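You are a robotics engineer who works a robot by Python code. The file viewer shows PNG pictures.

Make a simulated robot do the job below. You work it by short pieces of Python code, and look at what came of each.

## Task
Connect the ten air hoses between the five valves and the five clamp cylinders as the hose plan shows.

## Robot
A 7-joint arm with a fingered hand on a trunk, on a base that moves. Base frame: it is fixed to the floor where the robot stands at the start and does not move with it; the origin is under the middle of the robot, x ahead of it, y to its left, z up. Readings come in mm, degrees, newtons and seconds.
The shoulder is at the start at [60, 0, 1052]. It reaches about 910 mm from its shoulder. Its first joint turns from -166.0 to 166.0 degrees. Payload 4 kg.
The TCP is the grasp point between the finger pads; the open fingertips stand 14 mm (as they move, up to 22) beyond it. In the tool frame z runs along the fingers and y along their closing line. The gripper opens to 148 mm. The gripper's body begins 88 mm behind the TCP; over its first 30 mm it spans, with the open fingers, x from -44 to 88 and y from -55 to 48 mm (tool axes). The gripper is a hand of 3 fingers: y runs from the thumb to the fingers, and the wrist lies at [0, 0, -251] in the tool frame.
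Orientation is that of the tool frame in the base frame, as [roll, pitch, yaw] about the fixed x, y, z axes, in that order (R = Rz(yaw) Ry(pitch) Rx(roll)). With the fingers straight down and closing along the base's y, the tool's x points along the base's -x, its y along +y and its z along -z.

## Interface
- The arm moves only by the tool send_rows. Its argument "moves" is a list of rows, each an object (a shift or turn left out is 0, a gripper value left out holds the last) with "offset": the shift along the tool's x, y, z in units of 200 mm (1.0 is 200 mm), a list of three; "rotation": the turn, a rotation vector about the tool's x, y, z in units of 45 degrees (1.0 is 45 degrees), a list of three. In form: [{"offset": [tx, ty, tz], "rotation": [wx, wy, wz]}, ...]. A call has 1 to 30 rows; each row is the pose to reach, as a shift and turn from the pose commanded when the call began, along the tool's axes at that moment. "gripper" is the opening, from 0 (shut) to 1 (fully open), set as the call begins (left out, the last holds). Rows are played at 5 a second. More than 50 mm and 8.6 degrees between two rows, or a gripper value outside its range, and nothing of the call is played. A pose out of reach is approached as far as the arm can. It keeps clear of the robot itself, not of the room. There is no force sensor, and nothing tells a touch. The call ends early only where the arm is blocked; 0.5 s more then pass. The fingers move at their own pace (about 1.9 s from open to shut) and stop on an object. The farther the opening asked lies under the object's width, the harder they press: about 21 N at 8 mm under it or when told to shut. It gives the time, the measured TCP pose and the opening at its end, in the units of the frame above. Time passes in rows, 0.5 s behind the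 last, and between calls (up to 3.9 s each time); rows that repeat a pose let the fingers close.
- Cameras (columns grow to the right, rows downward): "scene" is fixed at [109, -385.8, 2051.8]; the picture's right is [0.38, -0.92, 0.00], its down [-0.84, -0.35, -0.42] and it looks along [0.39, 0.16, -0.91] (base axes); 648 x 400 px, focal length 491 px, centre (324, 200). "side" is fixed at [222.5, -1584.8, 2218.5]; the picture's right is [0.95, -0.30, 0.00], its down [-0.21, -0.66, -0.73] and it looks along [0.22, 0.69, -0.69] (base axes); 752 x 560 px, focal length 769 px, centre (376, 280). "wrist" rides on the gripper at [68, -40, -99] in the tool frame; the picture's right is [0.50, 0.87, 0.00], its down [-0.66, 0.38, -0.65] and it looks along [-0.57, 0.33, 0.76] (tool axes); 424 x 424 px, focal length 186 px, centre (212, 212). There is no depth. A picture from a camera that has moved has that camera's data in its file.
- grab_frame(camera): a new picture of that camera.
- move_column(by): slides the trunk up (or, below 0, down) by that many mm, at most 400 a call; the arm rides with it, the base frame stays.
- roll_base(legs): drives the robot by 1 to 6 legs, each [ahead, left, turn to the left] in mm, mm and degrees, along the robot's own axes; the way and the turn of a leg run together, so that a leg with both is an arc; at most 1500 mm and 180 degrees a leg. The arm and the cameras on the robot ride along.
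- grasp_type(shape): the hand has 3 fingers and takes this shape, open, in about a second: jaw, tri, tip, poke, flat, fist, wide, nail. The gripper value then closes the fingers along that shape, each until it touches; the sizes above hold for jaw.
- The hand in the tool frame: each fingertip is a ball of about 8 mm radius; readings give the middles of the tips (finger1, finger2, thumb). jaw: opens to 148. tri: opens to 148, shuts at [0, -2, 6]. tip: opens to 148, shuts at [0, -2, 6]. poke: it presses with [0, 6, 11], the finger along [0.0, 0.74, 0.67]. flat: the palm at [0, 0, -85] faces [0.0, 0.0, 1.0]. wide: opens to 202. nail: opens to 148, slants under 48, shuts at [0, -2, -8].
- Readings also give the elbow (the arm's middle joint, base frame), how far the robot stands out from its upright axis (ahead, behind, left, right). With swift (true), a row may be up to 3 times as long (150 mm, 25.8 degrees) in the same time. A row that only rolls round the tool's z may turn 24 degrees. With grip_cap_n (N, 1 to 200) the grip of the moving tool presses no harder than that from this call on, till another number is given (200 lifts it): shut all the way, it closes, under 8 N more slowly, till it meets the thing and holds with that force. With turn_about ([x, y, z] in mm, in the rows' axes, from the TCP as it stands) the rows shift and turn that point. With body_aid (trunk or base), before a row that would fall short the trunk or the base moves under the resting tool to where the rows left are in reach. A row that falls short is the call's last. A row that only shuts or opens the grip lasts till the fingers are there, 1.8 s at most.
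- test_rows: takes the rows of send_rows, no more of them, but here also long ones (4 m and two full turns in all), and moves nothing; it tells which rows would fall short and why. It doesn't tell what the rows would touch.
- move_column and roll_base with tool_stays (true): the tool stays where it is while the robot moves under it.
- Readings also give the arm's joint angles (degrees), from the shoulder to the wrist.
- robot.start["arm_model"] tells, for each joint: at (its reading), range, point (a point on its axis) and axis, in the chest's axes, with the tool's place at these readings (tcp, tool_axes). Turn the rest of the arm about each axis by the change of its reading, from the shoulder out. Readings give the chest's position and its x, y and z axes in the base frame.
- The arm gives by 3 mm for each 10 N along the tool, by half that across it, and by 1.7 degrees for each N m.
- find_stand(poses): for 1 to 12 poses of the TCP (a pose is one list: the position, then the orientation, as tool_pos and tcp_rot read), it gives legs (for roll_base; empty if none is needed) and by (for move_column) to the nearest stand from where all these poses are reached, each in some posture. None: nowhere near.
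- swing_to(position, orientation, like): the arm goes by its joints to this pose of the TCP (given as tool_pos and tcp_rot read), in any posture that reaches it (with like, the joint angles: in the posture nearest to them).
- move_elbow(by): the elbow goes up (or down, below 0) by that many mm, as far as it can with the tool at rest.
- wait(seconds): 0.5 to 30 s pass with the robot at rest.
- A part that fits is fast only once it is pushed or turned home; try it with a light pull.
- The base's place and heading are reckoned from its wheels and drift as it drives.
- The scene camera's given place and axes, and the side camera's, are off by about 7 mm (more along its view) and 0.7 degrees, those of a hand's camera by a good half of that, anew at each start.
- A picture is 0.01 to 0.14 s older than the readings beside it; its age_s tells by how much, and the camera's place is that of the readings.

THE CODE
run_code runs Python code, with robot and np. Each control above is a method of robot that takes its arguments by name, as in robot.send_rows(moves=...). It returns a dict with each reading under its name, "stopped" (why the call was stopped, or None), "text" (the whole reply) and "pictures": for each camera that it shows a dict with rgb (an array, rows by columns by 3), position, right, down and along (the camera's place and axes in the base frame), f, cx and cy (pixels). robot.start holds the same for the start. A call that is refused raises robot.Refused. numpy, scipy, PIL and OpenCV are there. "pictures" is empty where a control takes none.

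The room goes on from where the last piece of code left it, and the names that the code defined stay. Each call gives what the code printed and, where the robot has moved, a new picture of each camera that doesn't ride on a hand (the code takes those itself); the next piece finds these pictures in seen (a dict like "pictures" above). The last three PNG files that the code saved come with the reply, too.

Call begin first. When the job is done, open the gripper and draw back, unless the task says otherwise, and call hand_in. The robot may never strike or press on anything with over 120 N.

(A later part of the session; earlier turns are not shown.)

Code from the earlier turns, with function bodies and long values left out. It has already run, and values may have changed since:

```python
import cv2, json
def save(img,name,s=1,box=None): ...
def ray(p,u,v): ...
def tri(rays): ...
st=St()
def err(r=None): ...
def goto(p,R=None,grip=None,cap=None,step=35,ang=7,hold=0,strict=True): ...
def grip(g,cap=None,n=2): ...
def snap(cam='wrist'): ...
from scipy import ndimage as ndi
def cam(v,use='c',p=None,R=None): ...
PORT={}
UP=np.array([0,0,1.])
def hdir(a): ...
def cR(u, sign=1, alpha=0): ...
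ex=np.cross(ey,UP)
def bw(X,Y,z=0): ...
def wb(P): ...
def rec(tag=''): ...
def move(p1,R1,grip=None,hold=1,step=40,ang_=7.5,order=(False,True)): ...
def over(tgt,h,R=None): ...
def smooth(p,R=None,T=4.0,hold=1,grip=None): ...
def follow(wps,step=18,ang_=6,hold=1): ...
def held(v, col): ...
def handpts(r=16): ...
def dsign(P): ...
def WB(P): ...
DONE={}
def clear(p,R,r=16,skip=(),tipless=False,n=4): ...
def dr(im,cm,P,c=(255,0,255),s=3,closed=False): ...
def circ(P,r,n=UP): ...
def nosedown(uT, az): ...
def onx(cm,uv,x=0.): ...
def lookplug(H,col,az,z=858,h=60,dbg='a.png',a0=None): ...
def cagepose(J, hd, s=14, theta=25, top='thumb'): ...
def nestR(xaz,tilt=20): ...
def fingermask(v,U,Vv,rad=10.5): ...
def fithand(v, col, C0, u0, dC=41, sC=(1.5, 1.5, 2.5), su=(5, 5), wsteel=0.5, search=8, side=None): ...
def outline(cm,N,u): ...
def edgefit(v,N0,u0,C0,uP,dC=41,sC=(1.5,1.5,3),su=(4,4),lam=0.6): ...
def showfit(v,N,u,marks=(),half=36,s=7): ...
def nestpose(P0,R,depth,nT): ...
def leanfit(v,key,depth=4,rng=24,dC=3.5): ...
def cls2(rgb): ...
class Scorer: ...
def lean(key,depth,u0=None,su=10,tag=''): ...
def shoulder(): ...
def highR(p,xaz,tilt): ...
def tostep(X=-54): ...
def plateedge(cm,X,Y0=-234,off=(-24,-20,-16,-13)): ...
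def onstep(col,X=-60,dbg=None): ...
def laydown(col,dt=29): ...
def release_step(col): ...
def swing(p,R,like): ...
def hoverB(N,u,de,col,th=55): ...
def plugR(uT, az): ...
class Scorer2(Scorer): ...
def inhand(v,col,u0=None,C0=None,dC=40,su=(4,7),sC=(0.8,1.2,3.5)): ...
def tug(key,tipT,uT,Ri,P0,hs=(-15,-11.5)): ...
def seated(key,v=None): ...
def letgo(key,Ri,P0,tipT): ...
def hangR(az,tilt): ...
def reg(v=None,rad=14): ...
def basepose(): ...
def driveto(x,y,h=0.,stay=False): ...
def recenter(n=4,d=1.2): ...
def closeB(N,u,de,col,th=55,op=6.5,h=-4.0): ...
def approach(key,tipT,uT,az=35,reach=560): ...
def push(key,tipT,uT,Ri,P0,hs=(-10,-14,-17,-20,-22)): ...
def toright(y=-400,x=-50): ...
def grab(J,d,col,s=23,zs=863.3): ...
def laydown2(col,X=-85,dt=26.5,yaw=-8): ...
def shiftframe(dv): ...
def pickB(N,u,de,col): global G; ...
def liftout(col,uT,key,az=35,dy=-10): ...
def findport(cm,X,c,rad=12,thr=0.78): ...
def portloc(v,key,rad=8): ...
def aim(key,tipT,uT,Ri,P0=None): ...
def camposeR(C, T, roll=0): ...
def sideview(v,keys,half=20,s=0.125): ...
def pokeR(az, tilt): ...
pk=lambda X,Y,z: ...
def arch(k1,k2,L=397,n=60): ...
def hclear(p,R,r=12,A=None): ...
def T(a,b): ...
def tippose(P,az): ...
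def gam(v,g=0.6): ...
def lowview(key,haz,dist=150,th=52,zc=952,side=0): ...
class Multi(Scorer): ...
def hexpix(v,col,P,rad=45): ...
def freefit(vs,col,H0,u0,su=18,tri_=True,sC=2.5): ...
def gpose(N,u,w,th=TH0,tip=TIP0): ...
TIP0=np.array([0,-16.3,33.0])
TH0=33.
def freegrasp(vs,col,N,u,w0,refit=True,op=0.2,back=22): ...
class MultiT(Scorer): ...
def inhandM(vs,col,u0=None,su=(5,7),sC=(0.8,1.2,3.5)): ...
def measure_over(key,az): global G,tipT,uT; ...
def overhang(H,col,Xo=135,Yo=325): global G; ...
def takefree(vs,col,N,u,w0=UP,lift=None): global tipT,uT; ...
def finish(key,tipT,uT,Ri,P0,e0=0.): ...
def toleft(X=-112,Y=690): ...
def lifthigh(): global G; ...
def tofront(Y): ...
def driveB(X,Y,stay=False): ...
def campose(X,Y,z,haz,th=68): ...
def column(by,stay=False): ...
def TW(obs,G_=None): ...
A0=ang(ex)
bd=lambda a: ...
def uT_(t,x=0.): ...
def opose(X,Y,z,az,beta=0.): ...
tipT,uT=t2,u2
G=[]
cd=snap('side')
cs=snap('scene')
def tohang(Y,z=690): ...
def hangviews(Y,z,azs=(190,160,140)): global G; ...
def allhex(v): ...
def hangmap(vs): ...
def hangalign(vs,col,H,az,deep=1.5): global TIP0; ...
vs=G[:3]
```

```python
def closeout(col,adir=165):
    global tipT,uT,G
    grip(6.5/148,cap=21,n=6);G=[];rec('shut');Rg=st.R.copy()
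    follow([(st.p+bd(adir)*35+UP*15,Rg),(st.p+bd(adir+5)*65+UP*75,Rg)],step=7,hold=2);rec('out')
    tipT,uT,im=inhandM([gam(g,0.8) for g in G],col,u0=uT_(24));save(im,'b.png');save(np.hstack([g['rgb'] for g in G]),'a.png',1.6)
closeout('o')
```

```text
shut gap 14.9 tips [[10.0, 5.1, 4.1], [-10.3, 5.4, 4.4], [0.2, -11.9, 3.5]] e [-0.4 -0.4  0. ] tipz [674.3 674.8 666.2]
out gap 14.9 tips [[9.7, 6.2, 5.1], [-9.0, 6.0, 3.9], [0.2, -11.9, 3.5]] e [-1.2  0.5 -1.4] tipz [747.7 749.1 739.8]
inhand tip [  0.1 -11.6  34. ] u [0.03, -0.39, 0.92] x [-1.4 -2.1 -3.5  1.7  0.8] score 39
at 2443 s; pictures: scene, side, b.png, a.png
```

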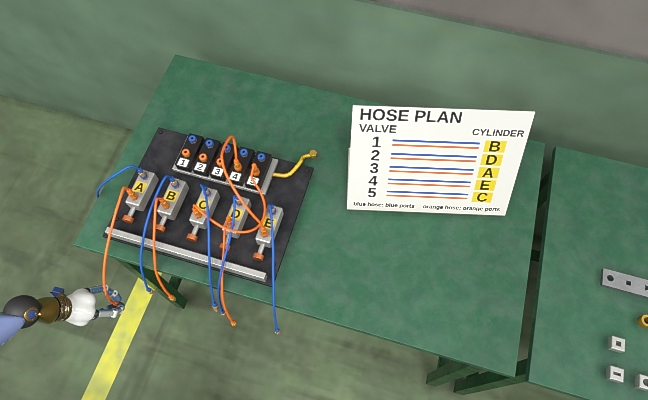

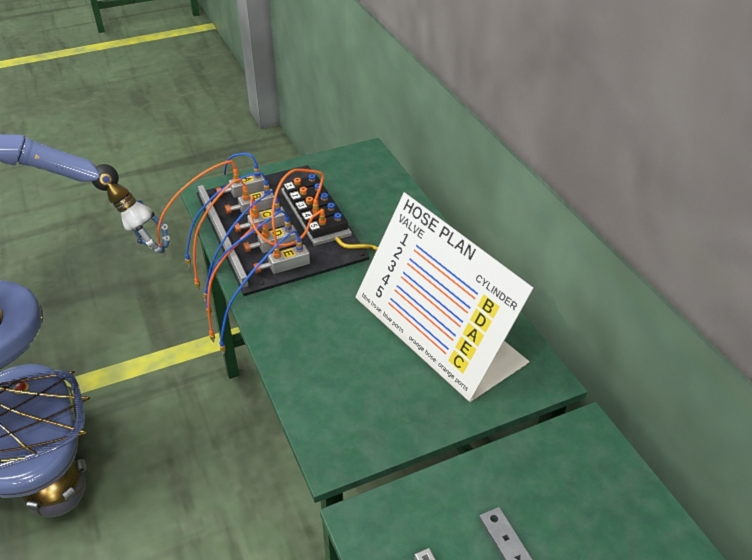

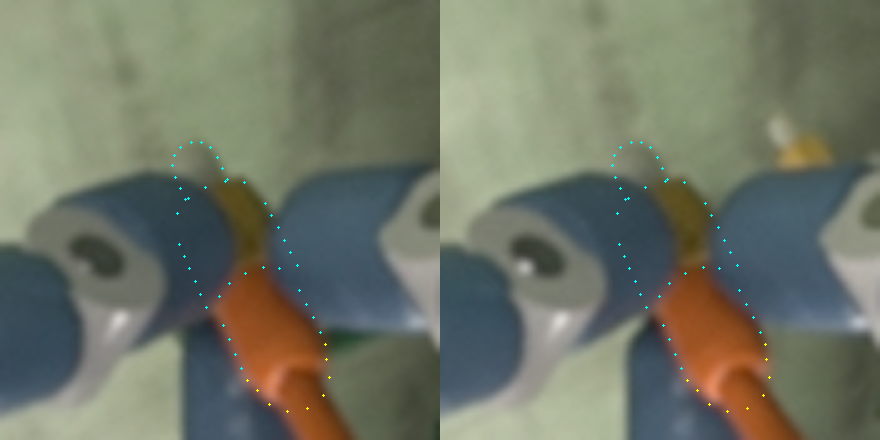

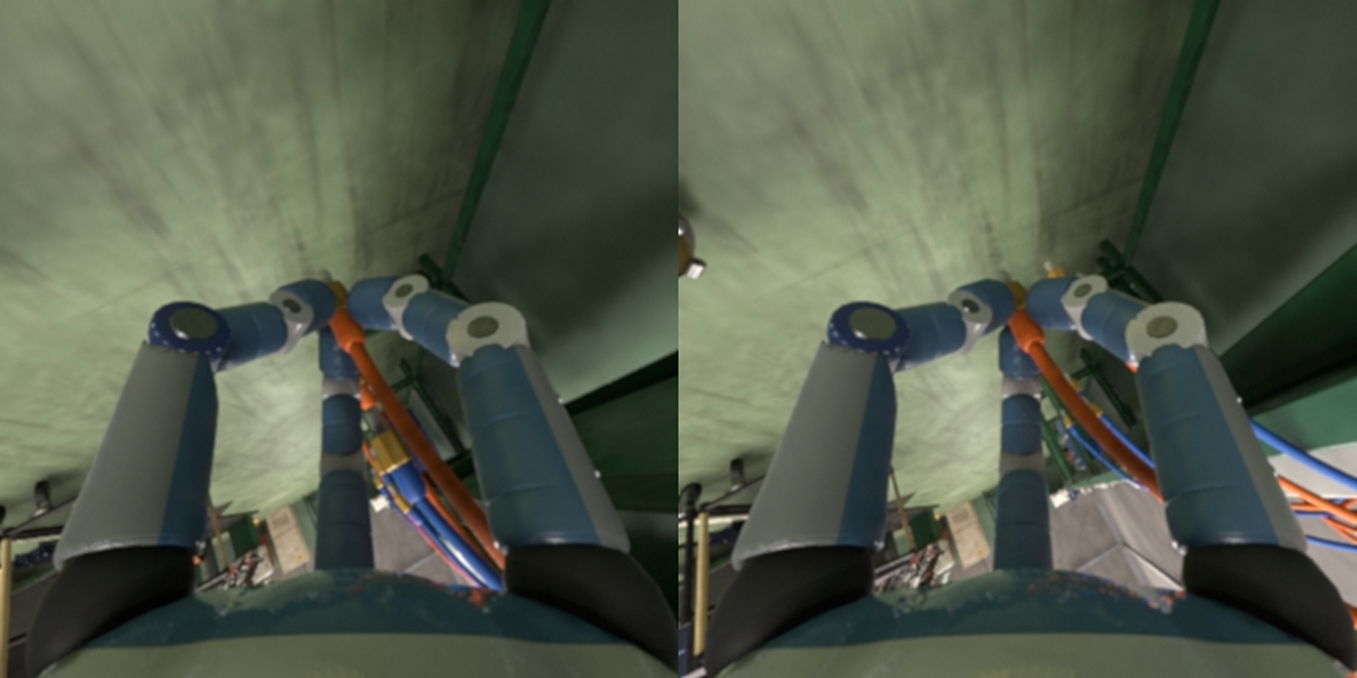

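```python
def look2(name='a.png'):
    cs=snap('scene');cd=snap('side');a=cv2.resize(cs['rgb'][90:330,90:330],None,fx=3,fy=3,interpolation=cv2.INTER_CUBIC);b=cv2.resize(cd['rgb'][90:330,160:400],None,fx=3,fy=3,interpolation=cv2.INTER_CUBIC);save(np.hstack([a,b]),name)
G=[]
goto(*opose(-390,170,735,155),step=10,hold=0)
column(299);print(wb(st.p+st.R@tipT))
driveB(-900,60,stay=True)
follow([opose(-354,108,1045,195),opose(-292,25,1050,225)],step=12,ang_=5,hold=1);rec('o1');print(st.last['joint angles'])
look2();save(G[-1]['rgb'],'b.png',1.6)
```

```text
column [-590.0, 0.0] [-42.3, 31.6, -43.0, 97.1, 11.9, 39.5, 23.9] [-391.6  173.3 1068.1]
[-389.5  171.3 1032.3]
base [-312.8, 38.6, 6.7]
o1 gap 14.2 tips [[9.0, 5.9, 3.5], [-9.0, 6.0, 3.9], [0.2, -11.9, 3.5]] e [-1.  -0.3  0.3] tipz [1084.9 1085.2 1078.1]
[-2.9, 26.2, -18.1, 94.0, 34.8, 51.4, -78.0]
at 2456 s; pictures: scene, side, a.png, b.png
```

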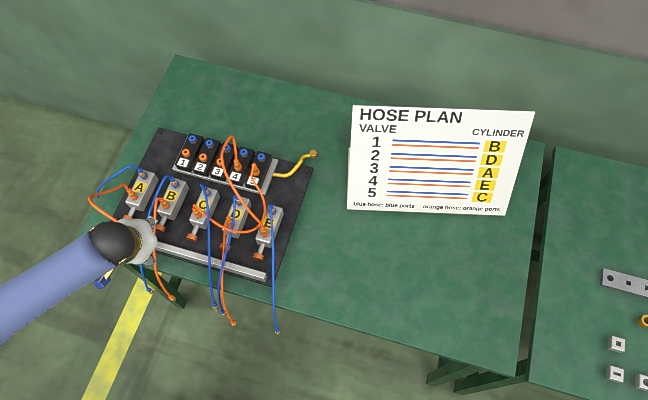

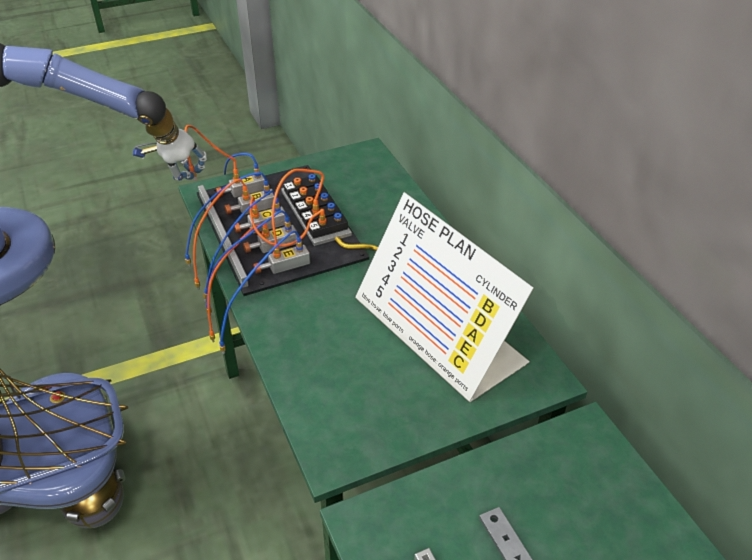

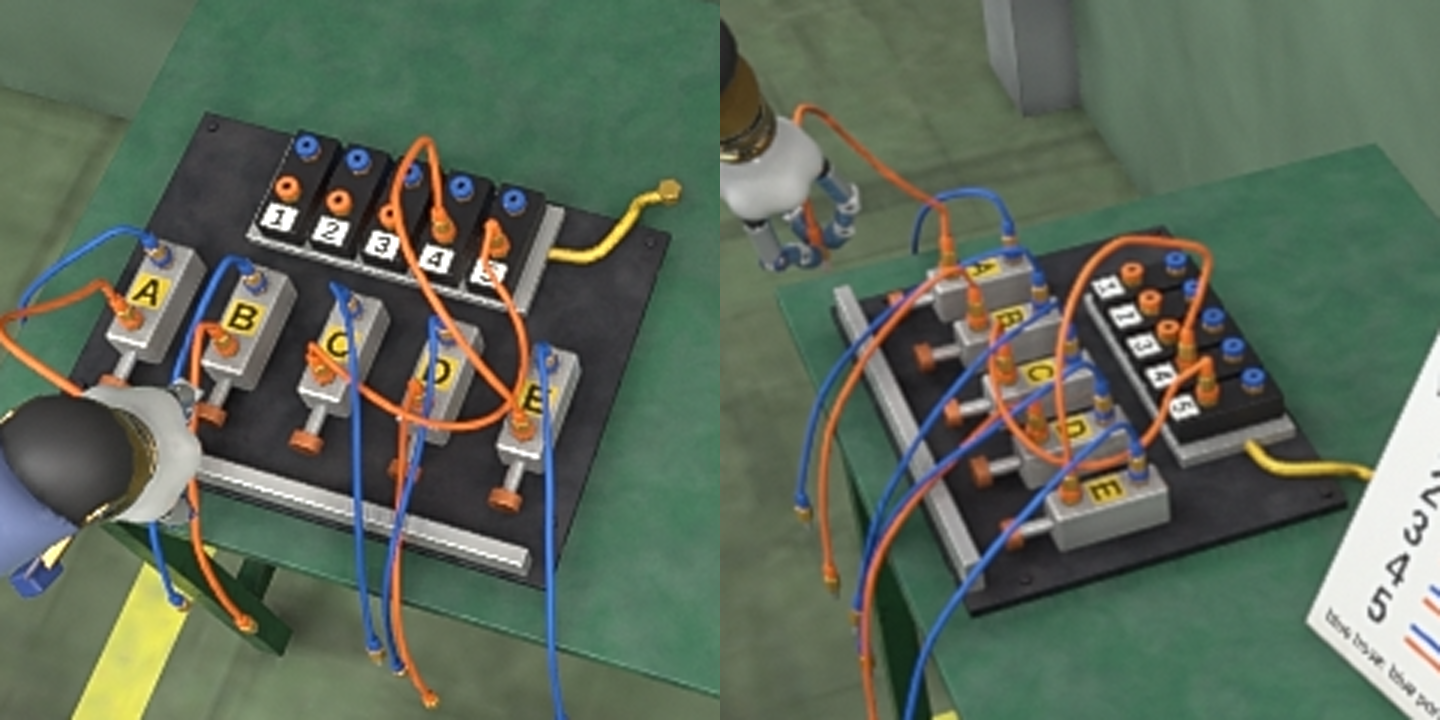

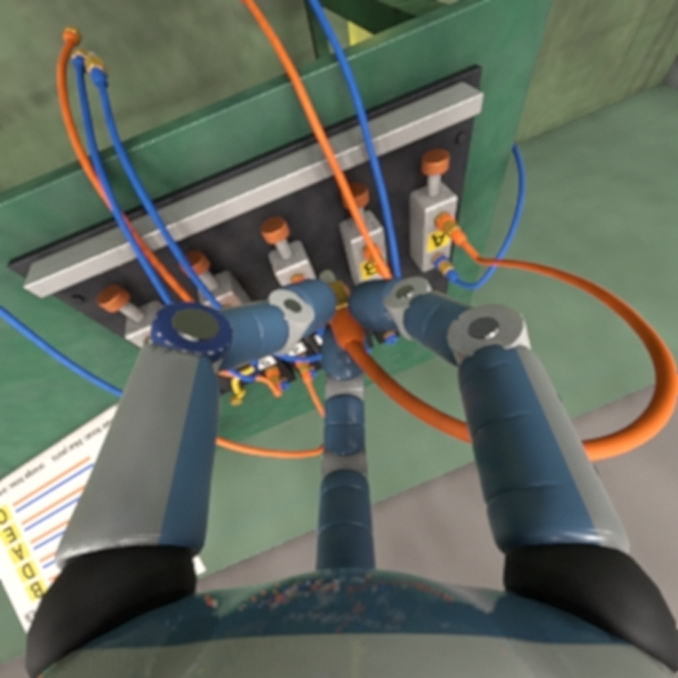

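```python
import inspect
print(st.p, basepose())
```

```text
[ 274.5  112.8 1085.8] (array([-330.3,   73.6,    0. ]), np.float64(5.787970717811564))
at 2456 s; pictures: none, as the robot has not moved
```

```python
print(wb(basepose()[0]), wb(st.p), st.last['joints'] if 'joints' in st.last else st.last.keys())
driveB(-760,30,stay=True)
print(wb(basepose()[0]), wb(st.p), err())
v=snap();save(v['rgb'],'a.png',2)
```

```text
[-899.9   54.4    0. ] [-294.7   23.8 1085.8] dict_keys(['stopped', 'text', 't', 'tool_pos', 'tcp_rot', 'finger_gap', 'shape', 'fingertips', 'joint angles', 'elbow', "joints allow a turn about the tool's z of", 'trunk travel left (down, up)', 'robot x, y, heading', 'stands out', 'chest position', 'chest axes', 'pictures'])
base [-170.0, 30.5, 6.7]
[-759.2   27.6    0. ] [-298.6   22.2 1086.4] (array([0., 0., 0.]), array([0., 0., 0.]))
at 2459 s; pictures: scene, side, a.png
```

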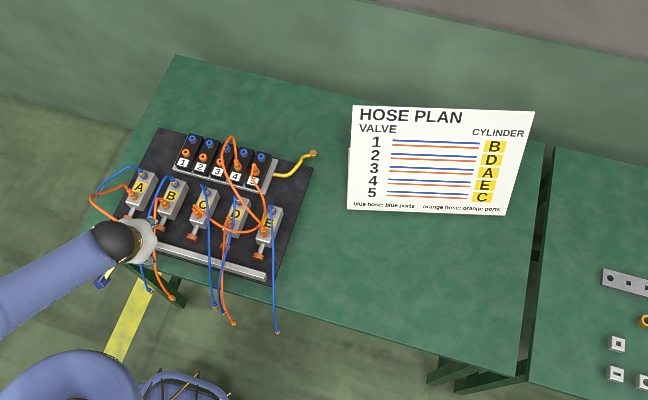

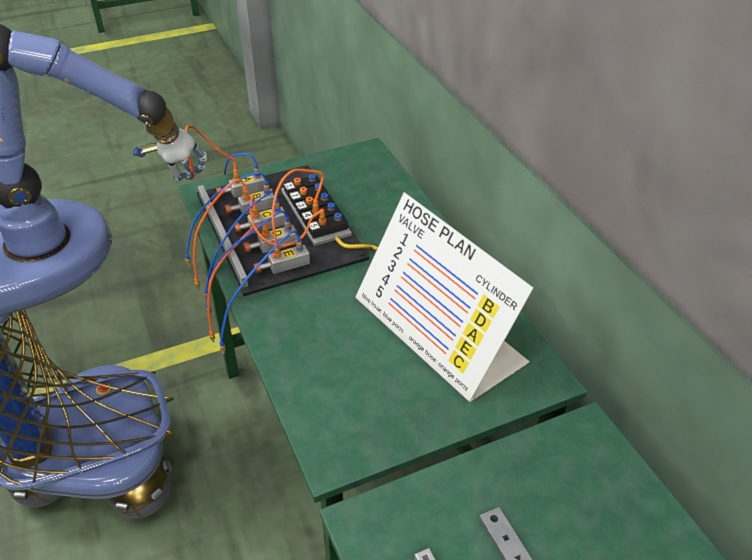

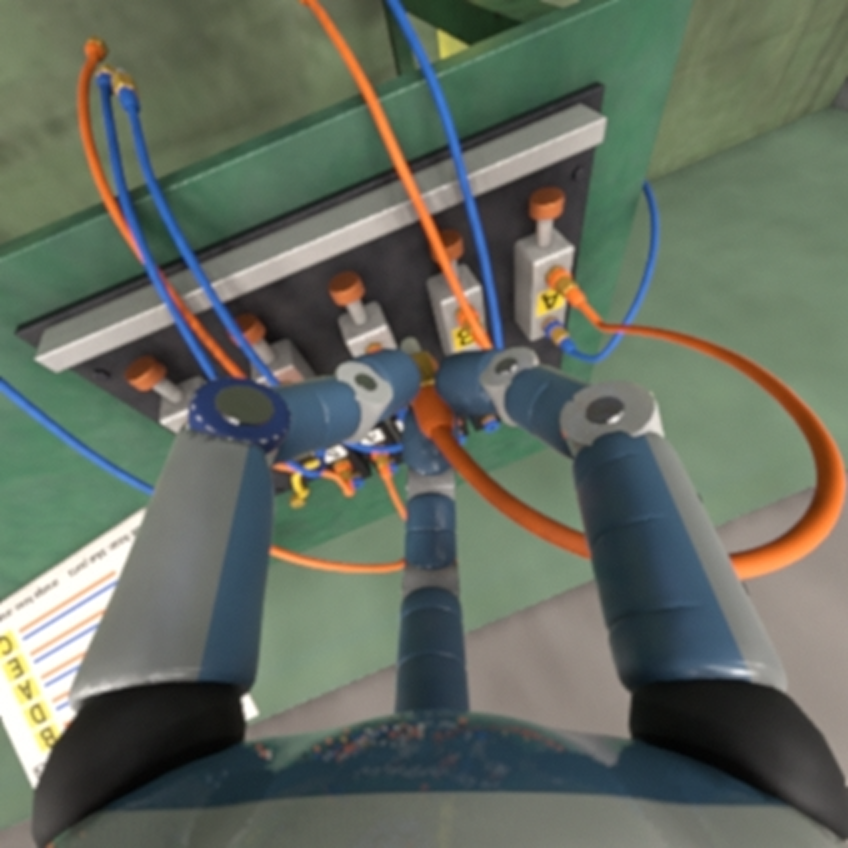

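```python
follow([opose(-240,-10,1060,245),opose(-193,-22,1068,260)],step=15,ang_=4,hold=2)
print(wb(st.p),err(),st.last['joint angles'])
driveB(-615,10,stay=True)
print(wb(basepose()[0]), wb(st.p), err(),st.last['joint angles'])
v=snap();save(v['rgb'],'a.png',2)
```

```text
[-194.5  -24.5 1103.8] (array([ 0.5, -0.5,  0.8]), array([-0.2, -0.1,  0.3])) [6.5, 29.5, -13.9, 84.8, 31.7, 71.6, -111.4]
base [-26.2, 32.5, 6.5]
[-616.4   10.7    0. ] [-193.6  -24.1 1103.5] (array([0., 0., 0.]), array([0., 0., 0.])) [7.0, 7.0, -14.4, 117.1, 28.3, 62.8, -116.7]
at 2465 s; pictures: scene, side, a.png
```

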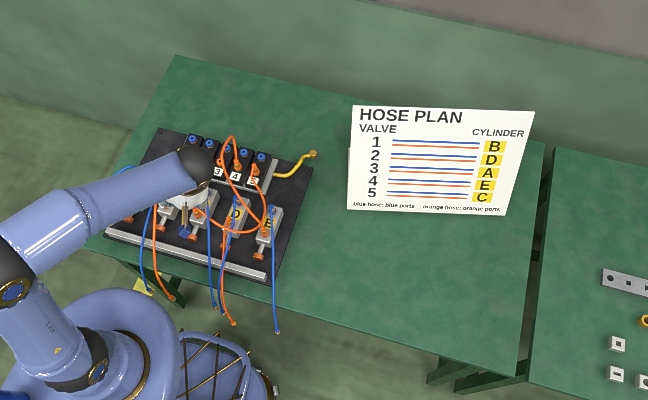

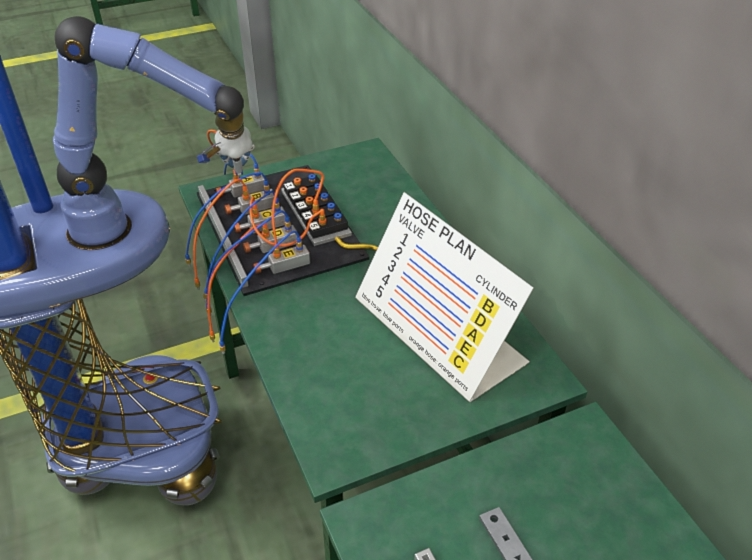

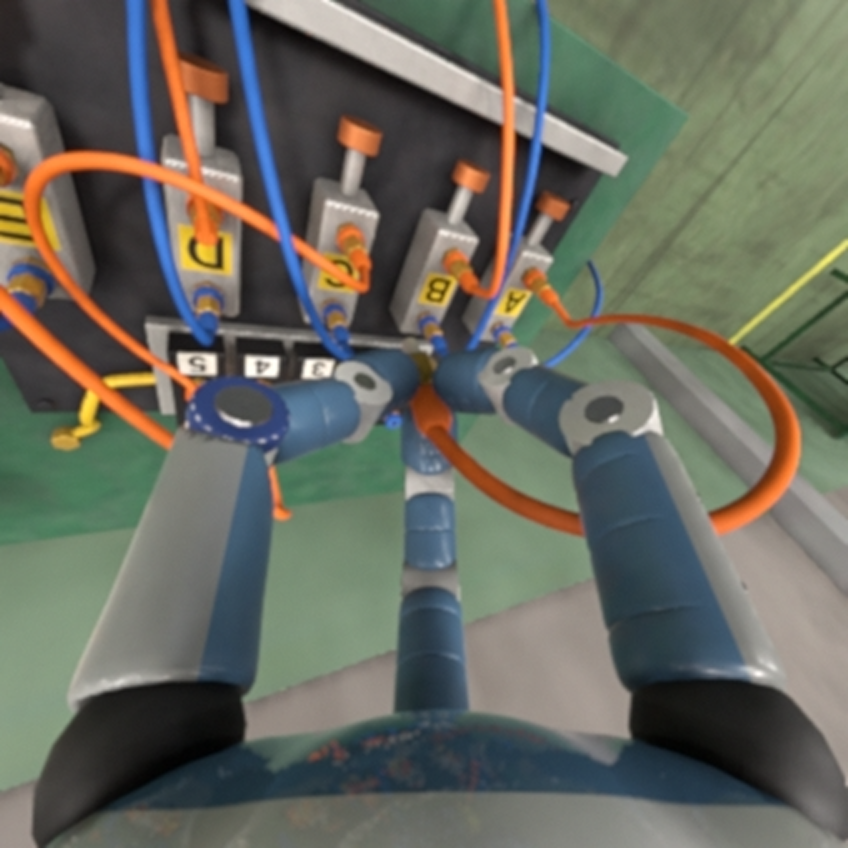

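```python
follow([opose(-110,10,1068,280),opose(-40,55,1055,300),opose(-15,75,1000,312)],step=12,ang_=4,hold=2)
print(wb(st.p),err(),st.last['joint angles'])
recenter();v=snap();reg(v,rad=22);save(v['rgb'],'a.png',2)
```

```text
[ -14.    72.3 1035.8] (array([-0. , -0.7, -0.8]), array([ 0.3,  0.1, -0.2])) [0.8, 51.4, -0.6, 57.6, 18.6, 86.5, -137.3]
recenter [-0.4 -1.1 -0.9] [0.15, 0.11, -0.07]
reg n 6 [ 0.2 -2.2  0.1] [0.08, -0.01, 0.15] T -0.81 [-17.6  27.    0. ]
at 2473 s; pictures: scene, side, a.png
```

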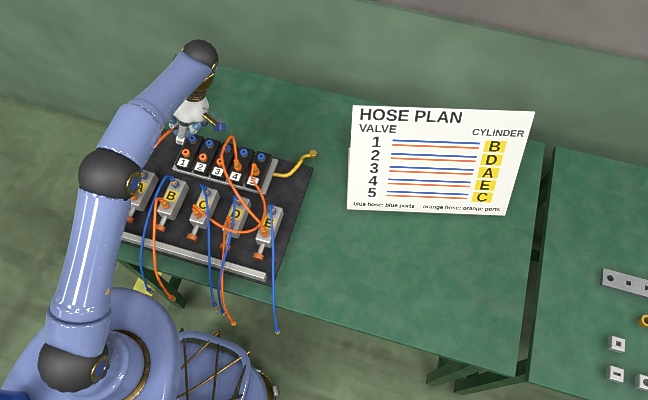

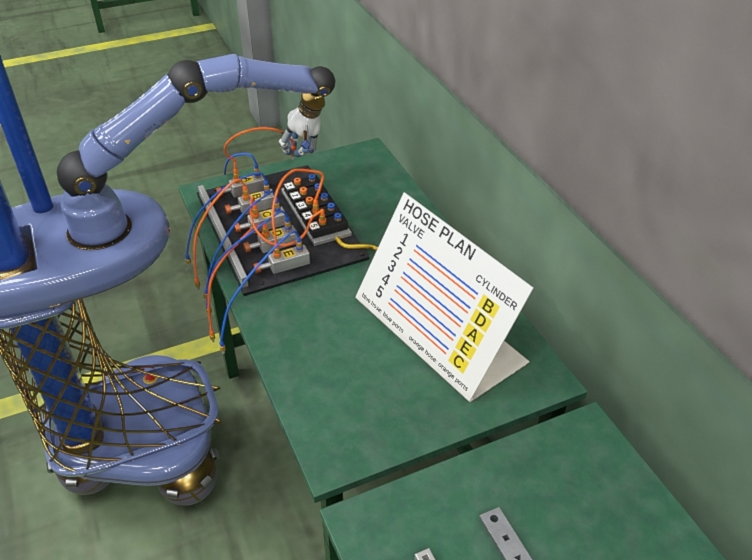

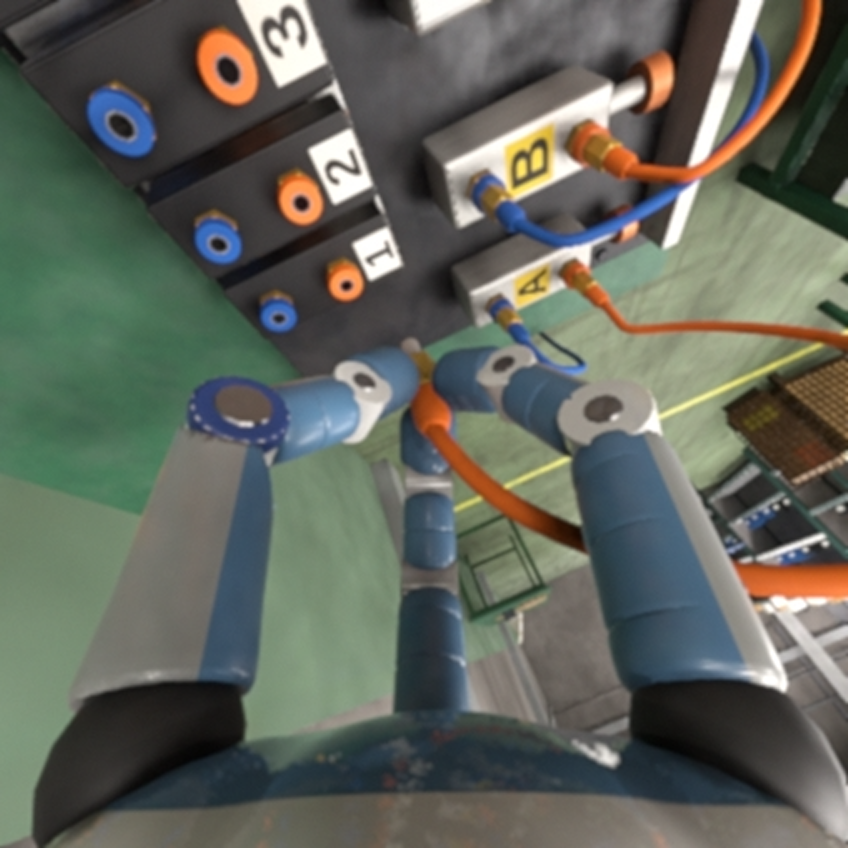

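```python
driveB(-590,10,stay=True)
key='3o';az=315+A0
follow([opose(-5,60,958,315),opose(-2,25,950,315)],step=8,ang_=4,hold=2)
recenter();v=snap();reg(v,rad=14);print(wb(v['cp']),wb(cam(v)['position']) if isinstance(cam(v),dict) else None)
save(v['rgb'],'a.png',2)
```

```text
base [-2.4, 39.6, 6.6]
recenter [-0.4 -0.1  0.8] [0.29, -0.22, -0.07]
reg n 3 [ 1.  -0.3  0.5] [-0.02, -0.01, -0.02] T -0.82 [-17.   26.5   0. ]
[ -1.6  19.3 995.7] [   1.8  -80.7 1065.7]
at 2479 s; pictures: scene, side, a.png
```

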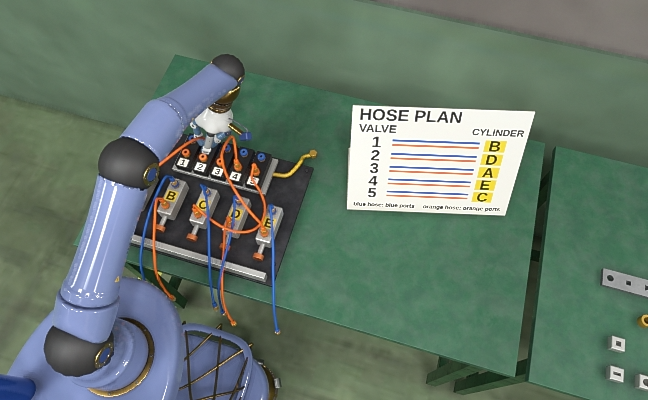

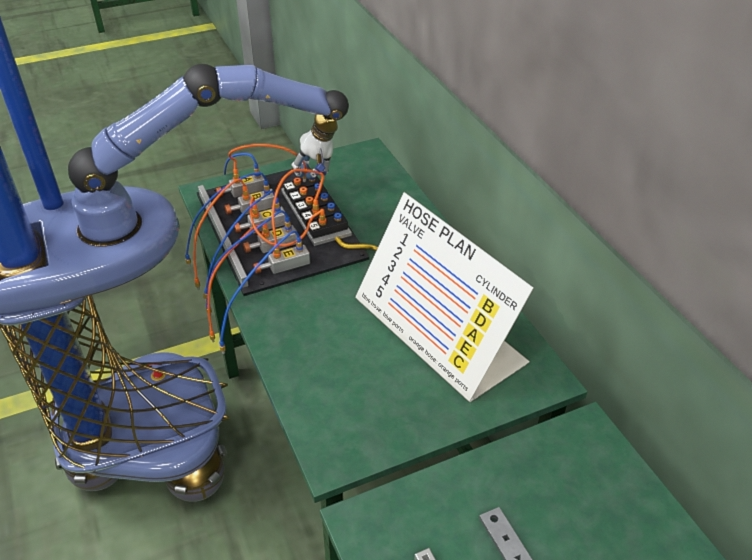

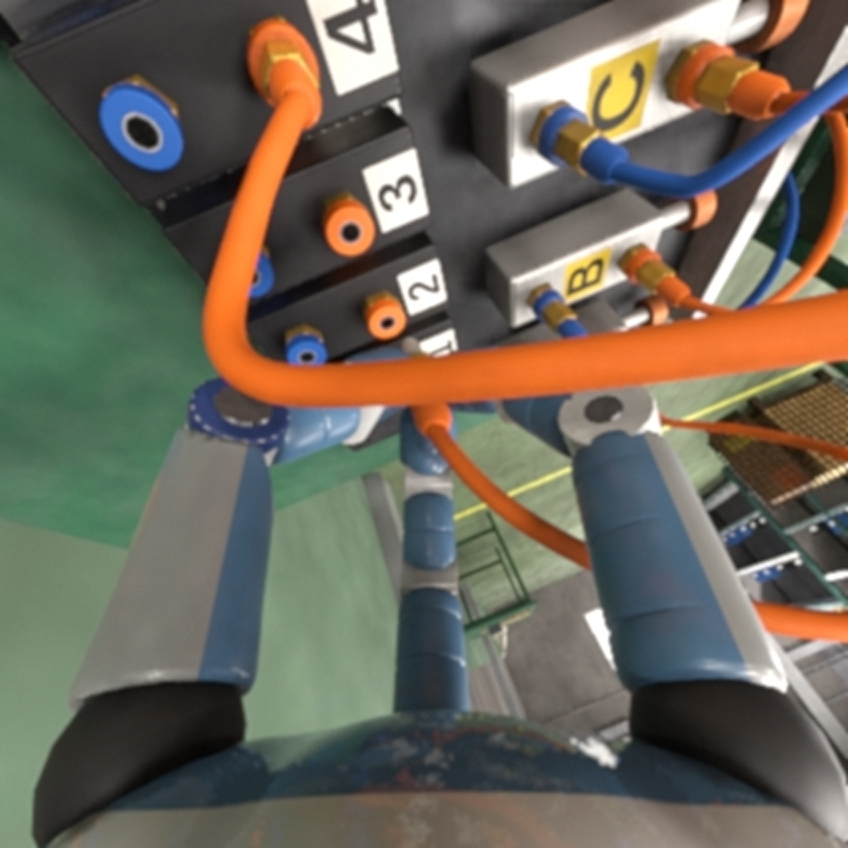

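```python
goto(*tippose(PORT[key]+UP*30,az),step=6,hold=2);rec('over')
v=G[-1];print(wb(cam(v)['position']),err())
save(v['rgb'],'a.png',2)
```

```text
over gap 14.2 tips [[9.6, 4.8, 4.2], [-8.7, 5.3, 3.9], [0.2, -11.9, 3.5]] e [0.6 1.5 0. ] tipz [979.9 980.9 974.2]
[   5.  -102.4 1052.6] (array([0.6, 1.5, 0. ]), array([-0.1,  0.3, -0.1]))
at 2481 s; pictures: scene, side, a.png
```

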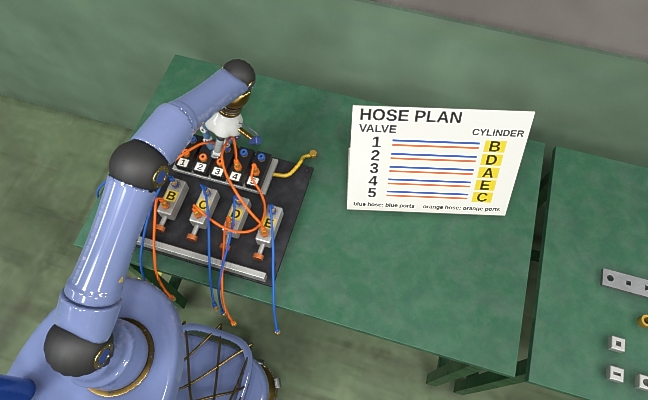

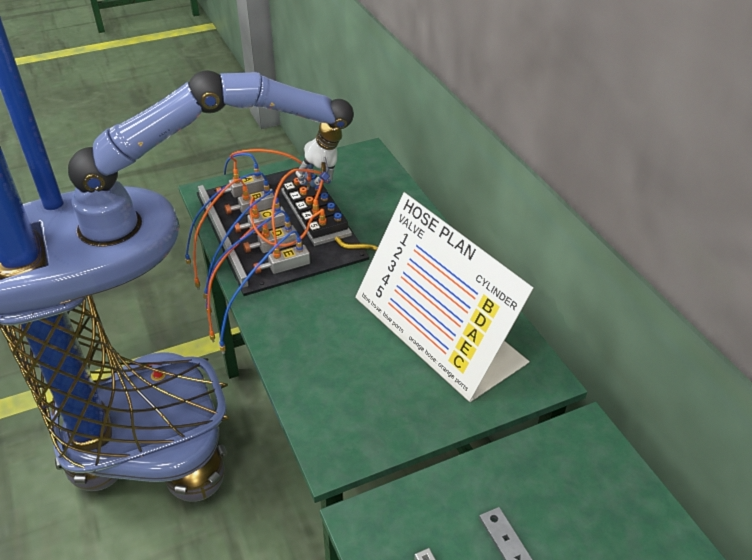

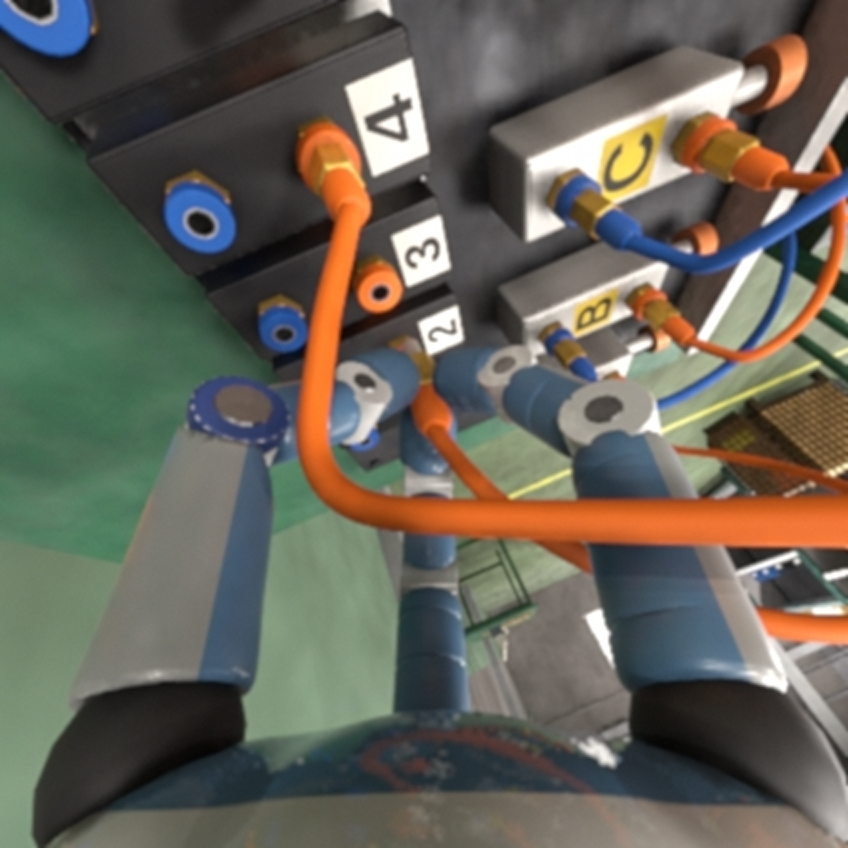

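```python
t2,u2,im=measure_over(key,az);print(tipT,uT,t2,u2);save(im,'b.png')
```

```text
mean err [-0.6  0.3 -0.5]
inhand tip [ 0.9 -8.1 36.3] u [0.06, -0.26, 0.96] x [-1.7 -1.7 -3.   1.8  8.1] score 65
[  0.1 -11.6  34. ] [ 0.  -0.4  0.9] [ 0.9 -8.1 36.3] [ 0.1 -0.3  1. ]
at 2485 s; pictures: scene, side, b.png
```

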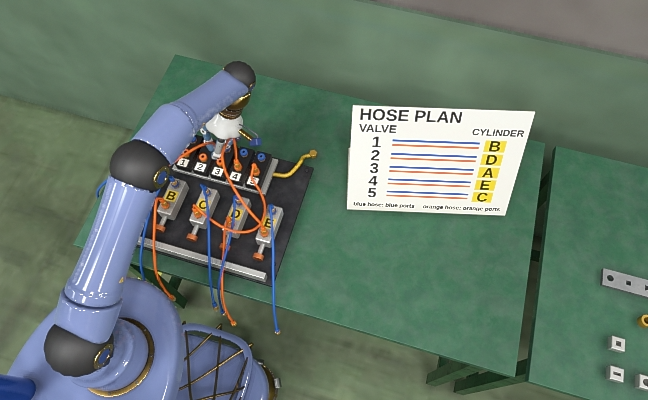

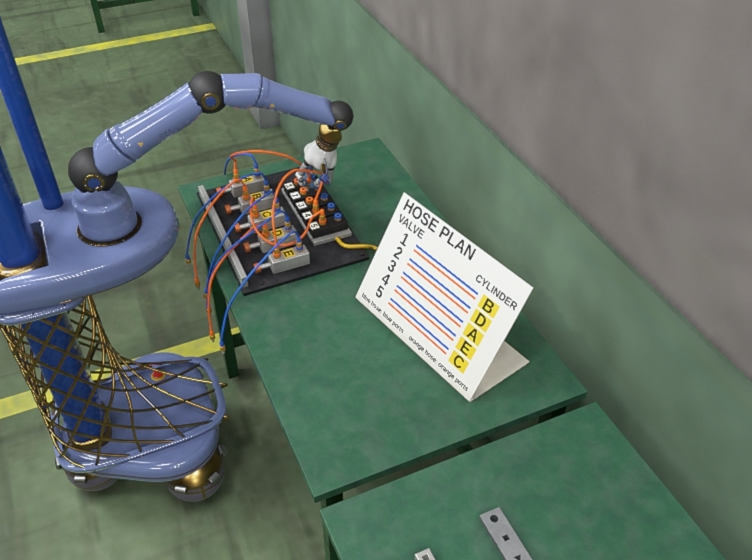

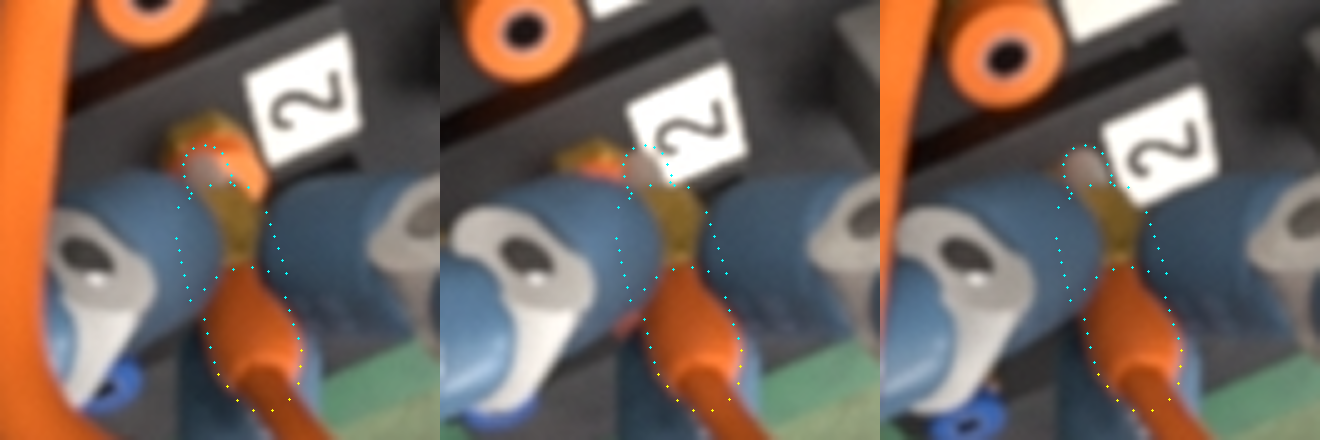

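```python
tipT,uT=t2,u2;Ri=plugR(uT,az);P0,ims=aim(key,tipT,uT,Ri);save(np.hstack(ims),'b.png');print(err())
```

```text
+3 gap 13.8 tips [[9.6, 4.8, 4.2], [-8.9, 4.5, 4.0], [-0.2, -11.7, 5.6]] e [-1.  -0.5 -0.6] tipz [952.  953.3 947. ]
port [-0.6 -0.2 -0.2] [-0.2  0.  -0.4] 4
-2 gap 13.8 tips [[9.6, 4.8, 4.2], [-8.9, 4.5, 4.0], [-0.2, -11.7, 5.6]] e [-1.1  0.3 -0. ] tipz [947.7 948.9 942.7]
-6 gap 13.8 tips [[9.6, 4.8, 4.2], [-8.9, 4.5, 4.0], [-0.2, -11.7, 5.6]] e [-0.9 -1.   0.9] tipz [944.6 945.8 939.6]
(array([-0.9, -1. ,  0.9]), array([-0.3,  0.1, -0.2]))
at 2489 s; pictures: scene, side, b.png
```

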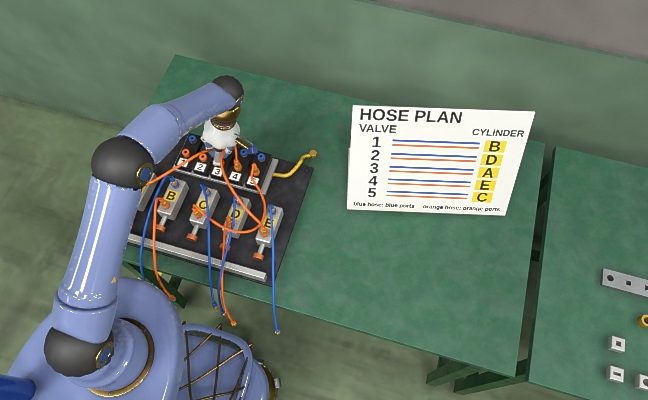

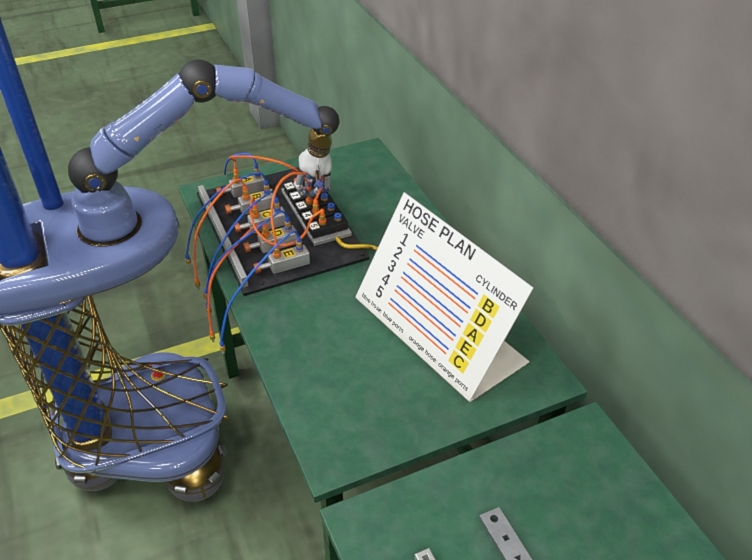

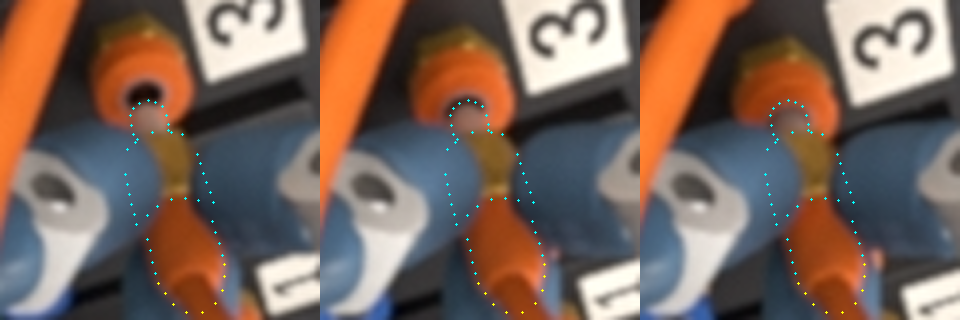

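```python
ims,D=push(key,tipT,uT,Ri,P0,hs=(-10,-14,-17,-20,-22,-24))
ims2=tug(key,tipT,uT,Ri,P0,hs=(-18,-15,-13))
save(np.hstack([cv2.resize(i,(180,180)) for i in ims[-4:]+ims2]),'a.png',1.0);save(G[-1]['rgb'],'b.png',2)
```

```text
cmd,lag,depth [(-10, np.float64(4.0), np.float64(6.0)), (-14, np.float64(4.2), np.float64(9.8)), (-17, np.float64(6.3), np.float64(10.7)), (-20, np.float64(6.1), np.float64(13.9)), (-22, np.float64(6.6), np.float64(15.4)), (-24, np.float64(7.9), np.float64(16.1))] gap 14.4
-18 gap 14.2 tips [[9.5, 5.8, 4.2], [-8.5, 6.5, 4.2], [0.0, -11.6, 4.4]] e [ 0.5 -0.3  2.4] tipz [934.4 935.6 930.3]
-15 gap 13.9 tips [[9.5, 5.8, 4.2], [-8.5, 6.5, 4.2], [0.0, -11.6, 4.4]] e [-0.7  0.7 -1. ] tipz [934.  935.2 929.9]
-13 gap 13.3 tips [[9.0, 4.8, 3.9], [-8.5, 6.5, 4.2], [0.0, -11.6, 4.4]] e [-0.5  0.6 -2.5] tipz [934.6 935.7 930.4]
at 2497 s; pictures: scene, side, a.png, b.png
```

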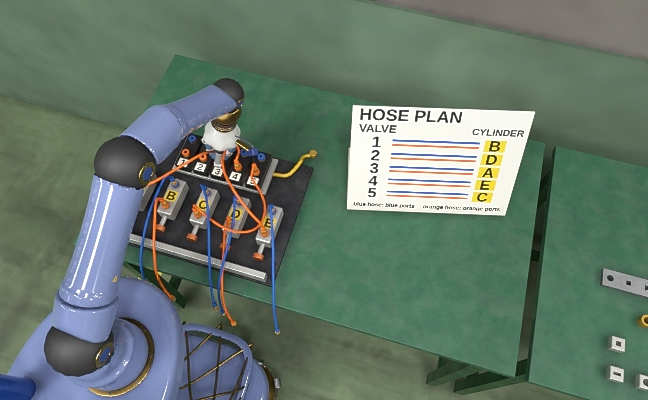

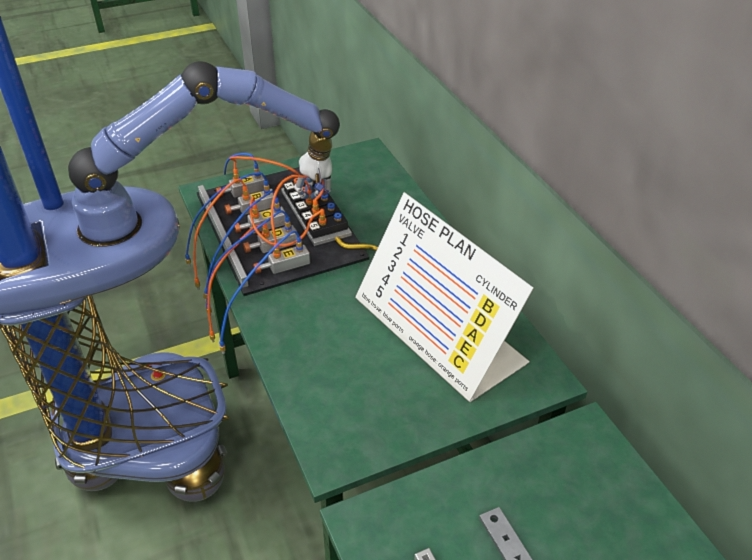

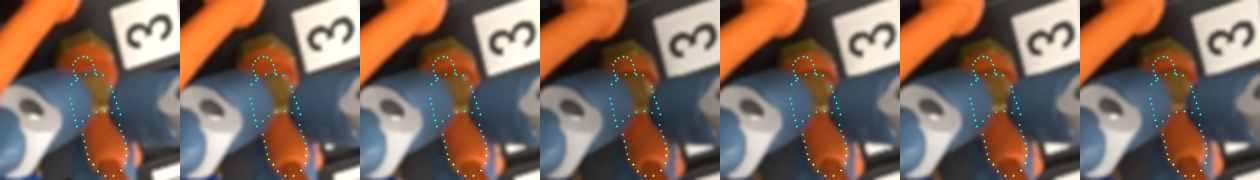

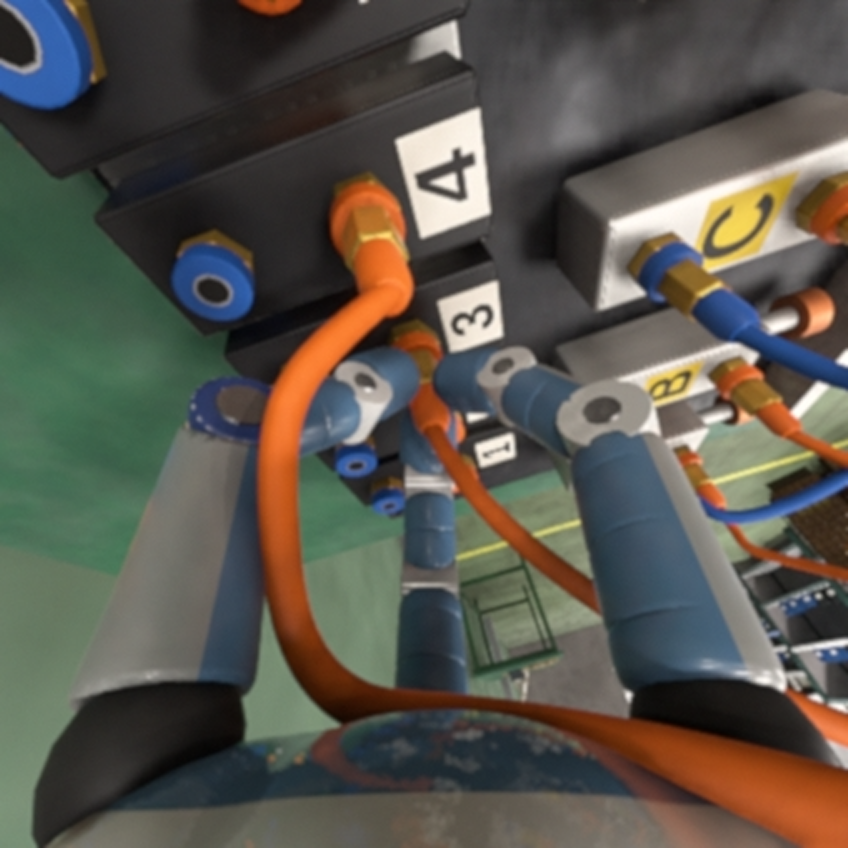

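```python
ims=[]
for h in (-18,-22,-25,-26.5):
    goto(P0+UP*h-Ri@tipT,Ri,step=1.5,hold=1);rec(str(h));ims.append(Scorer2(G[-1],key[1]).show(tipT,uT,half=40,k=3))
ims2=tug(key,tipT,uT,Ri,P0,hs=(-19,-15,-12.5))
save(np.hstack([cv2.resize(i,(180,180)) for i in ims+ims2]),'a.png',1.0)
```

```text
-18 gap 11.8 tips [[8.5, 5.9, 4.3], [-9.0, 5.7, 5.0], [0.2, -11.8, 5.3]] e [-0.7  0.5  2.3] tipz [934.3 934.6 929.2]
-22 gap 11.8 tips [[8.0, 6.5, 3.2], [-9.0, 5.7, 5.0], [0.2, -11.8, 5.3]] e [-0.9  0.3  5.7] tipz [934.9 934.  928.6]
-25 gap 11.8 tips [[8.0, 6.5, 3.2], [-9.0, 5.7, 5.0], [0.2, -11.8, 5.3]] e [-0.7 -0.6  7.4] tipz [933.6 932.7 927.3]
-26.5 gap 11.9 tips [[8.2, 7.0, 3.9], [-9.3, 6.8, 4.3], [-0.1, -10.5, 4.1]] e [-0.4 -0.5  8.6] tipz [932.8 933.4 928.5]
-19 gap 11.9 tips [[8.0, 6.1, 4.4], [-9.1, 5.7, 4.7], [-0.1, -11.9, 4.6]] e [-0.7 -0.3  1.8] tipz [932.8 933.4 928.4]
-15 gap 11.4 tips [[7.5, 5.8, 4.4], [-9.8, 5.6, 4.5], [-0.1, -11.9, 4.6]] e [-1.3 -1.1  0.8] tipz [935.7 936.6 931.4]
-12.5 gap 10.3 tips [[8.9, 4.7, 5.5], [-10.1, 5.1, 4.8], [0.5, -13.8, 6.2]] e [-0.9  0.6 -1.4] tipz [934.6 936.5 929.6]
at 2503 s; pictures: scene, side, a.png
```

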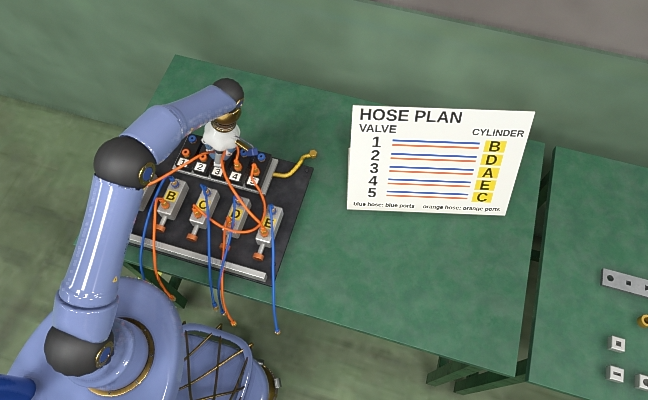

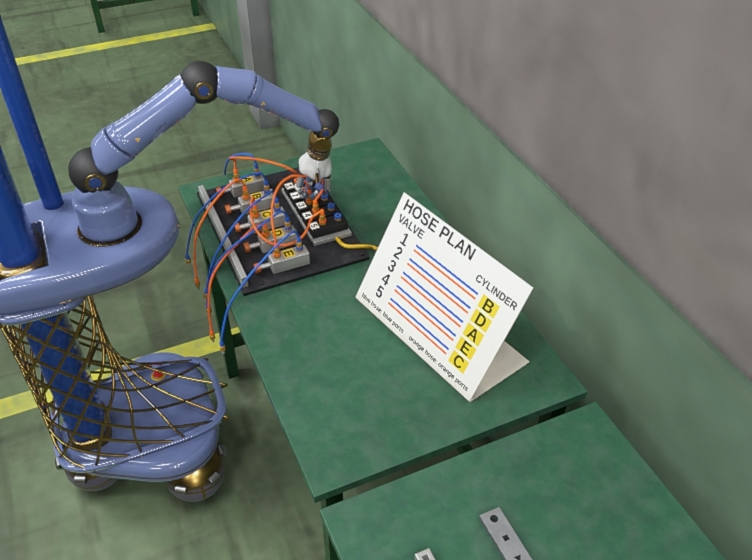

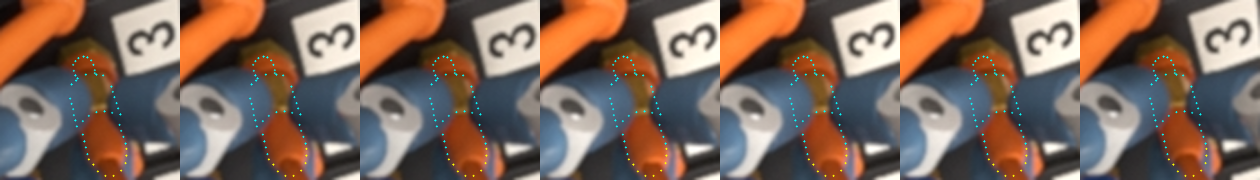

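```python
goto(P0-UP*15-Ri@tipT,Ri,step=2,hold=0);grip(0.17,n=4)
goto(st.p-Ri[:,2]*22-Ri[:,1]*3,Ri,step=6,hold=2);dp,im=seated(key);DONE[key]=1;print(dp);v1=snap()
goto(st.p-Ri[:,2]*30-Ri[:,1]*8,Ri,step=10,hold=1);v2=snap()
save(np.hstack([v1['rgb'],v2['rgb']]),'a.png',1.6);save(im,'b.png')
```

```text
seated depth 14.5 score 40 0
14.512266478005937
at 2508 s; pictures: scene, side, a.png, b.png
```

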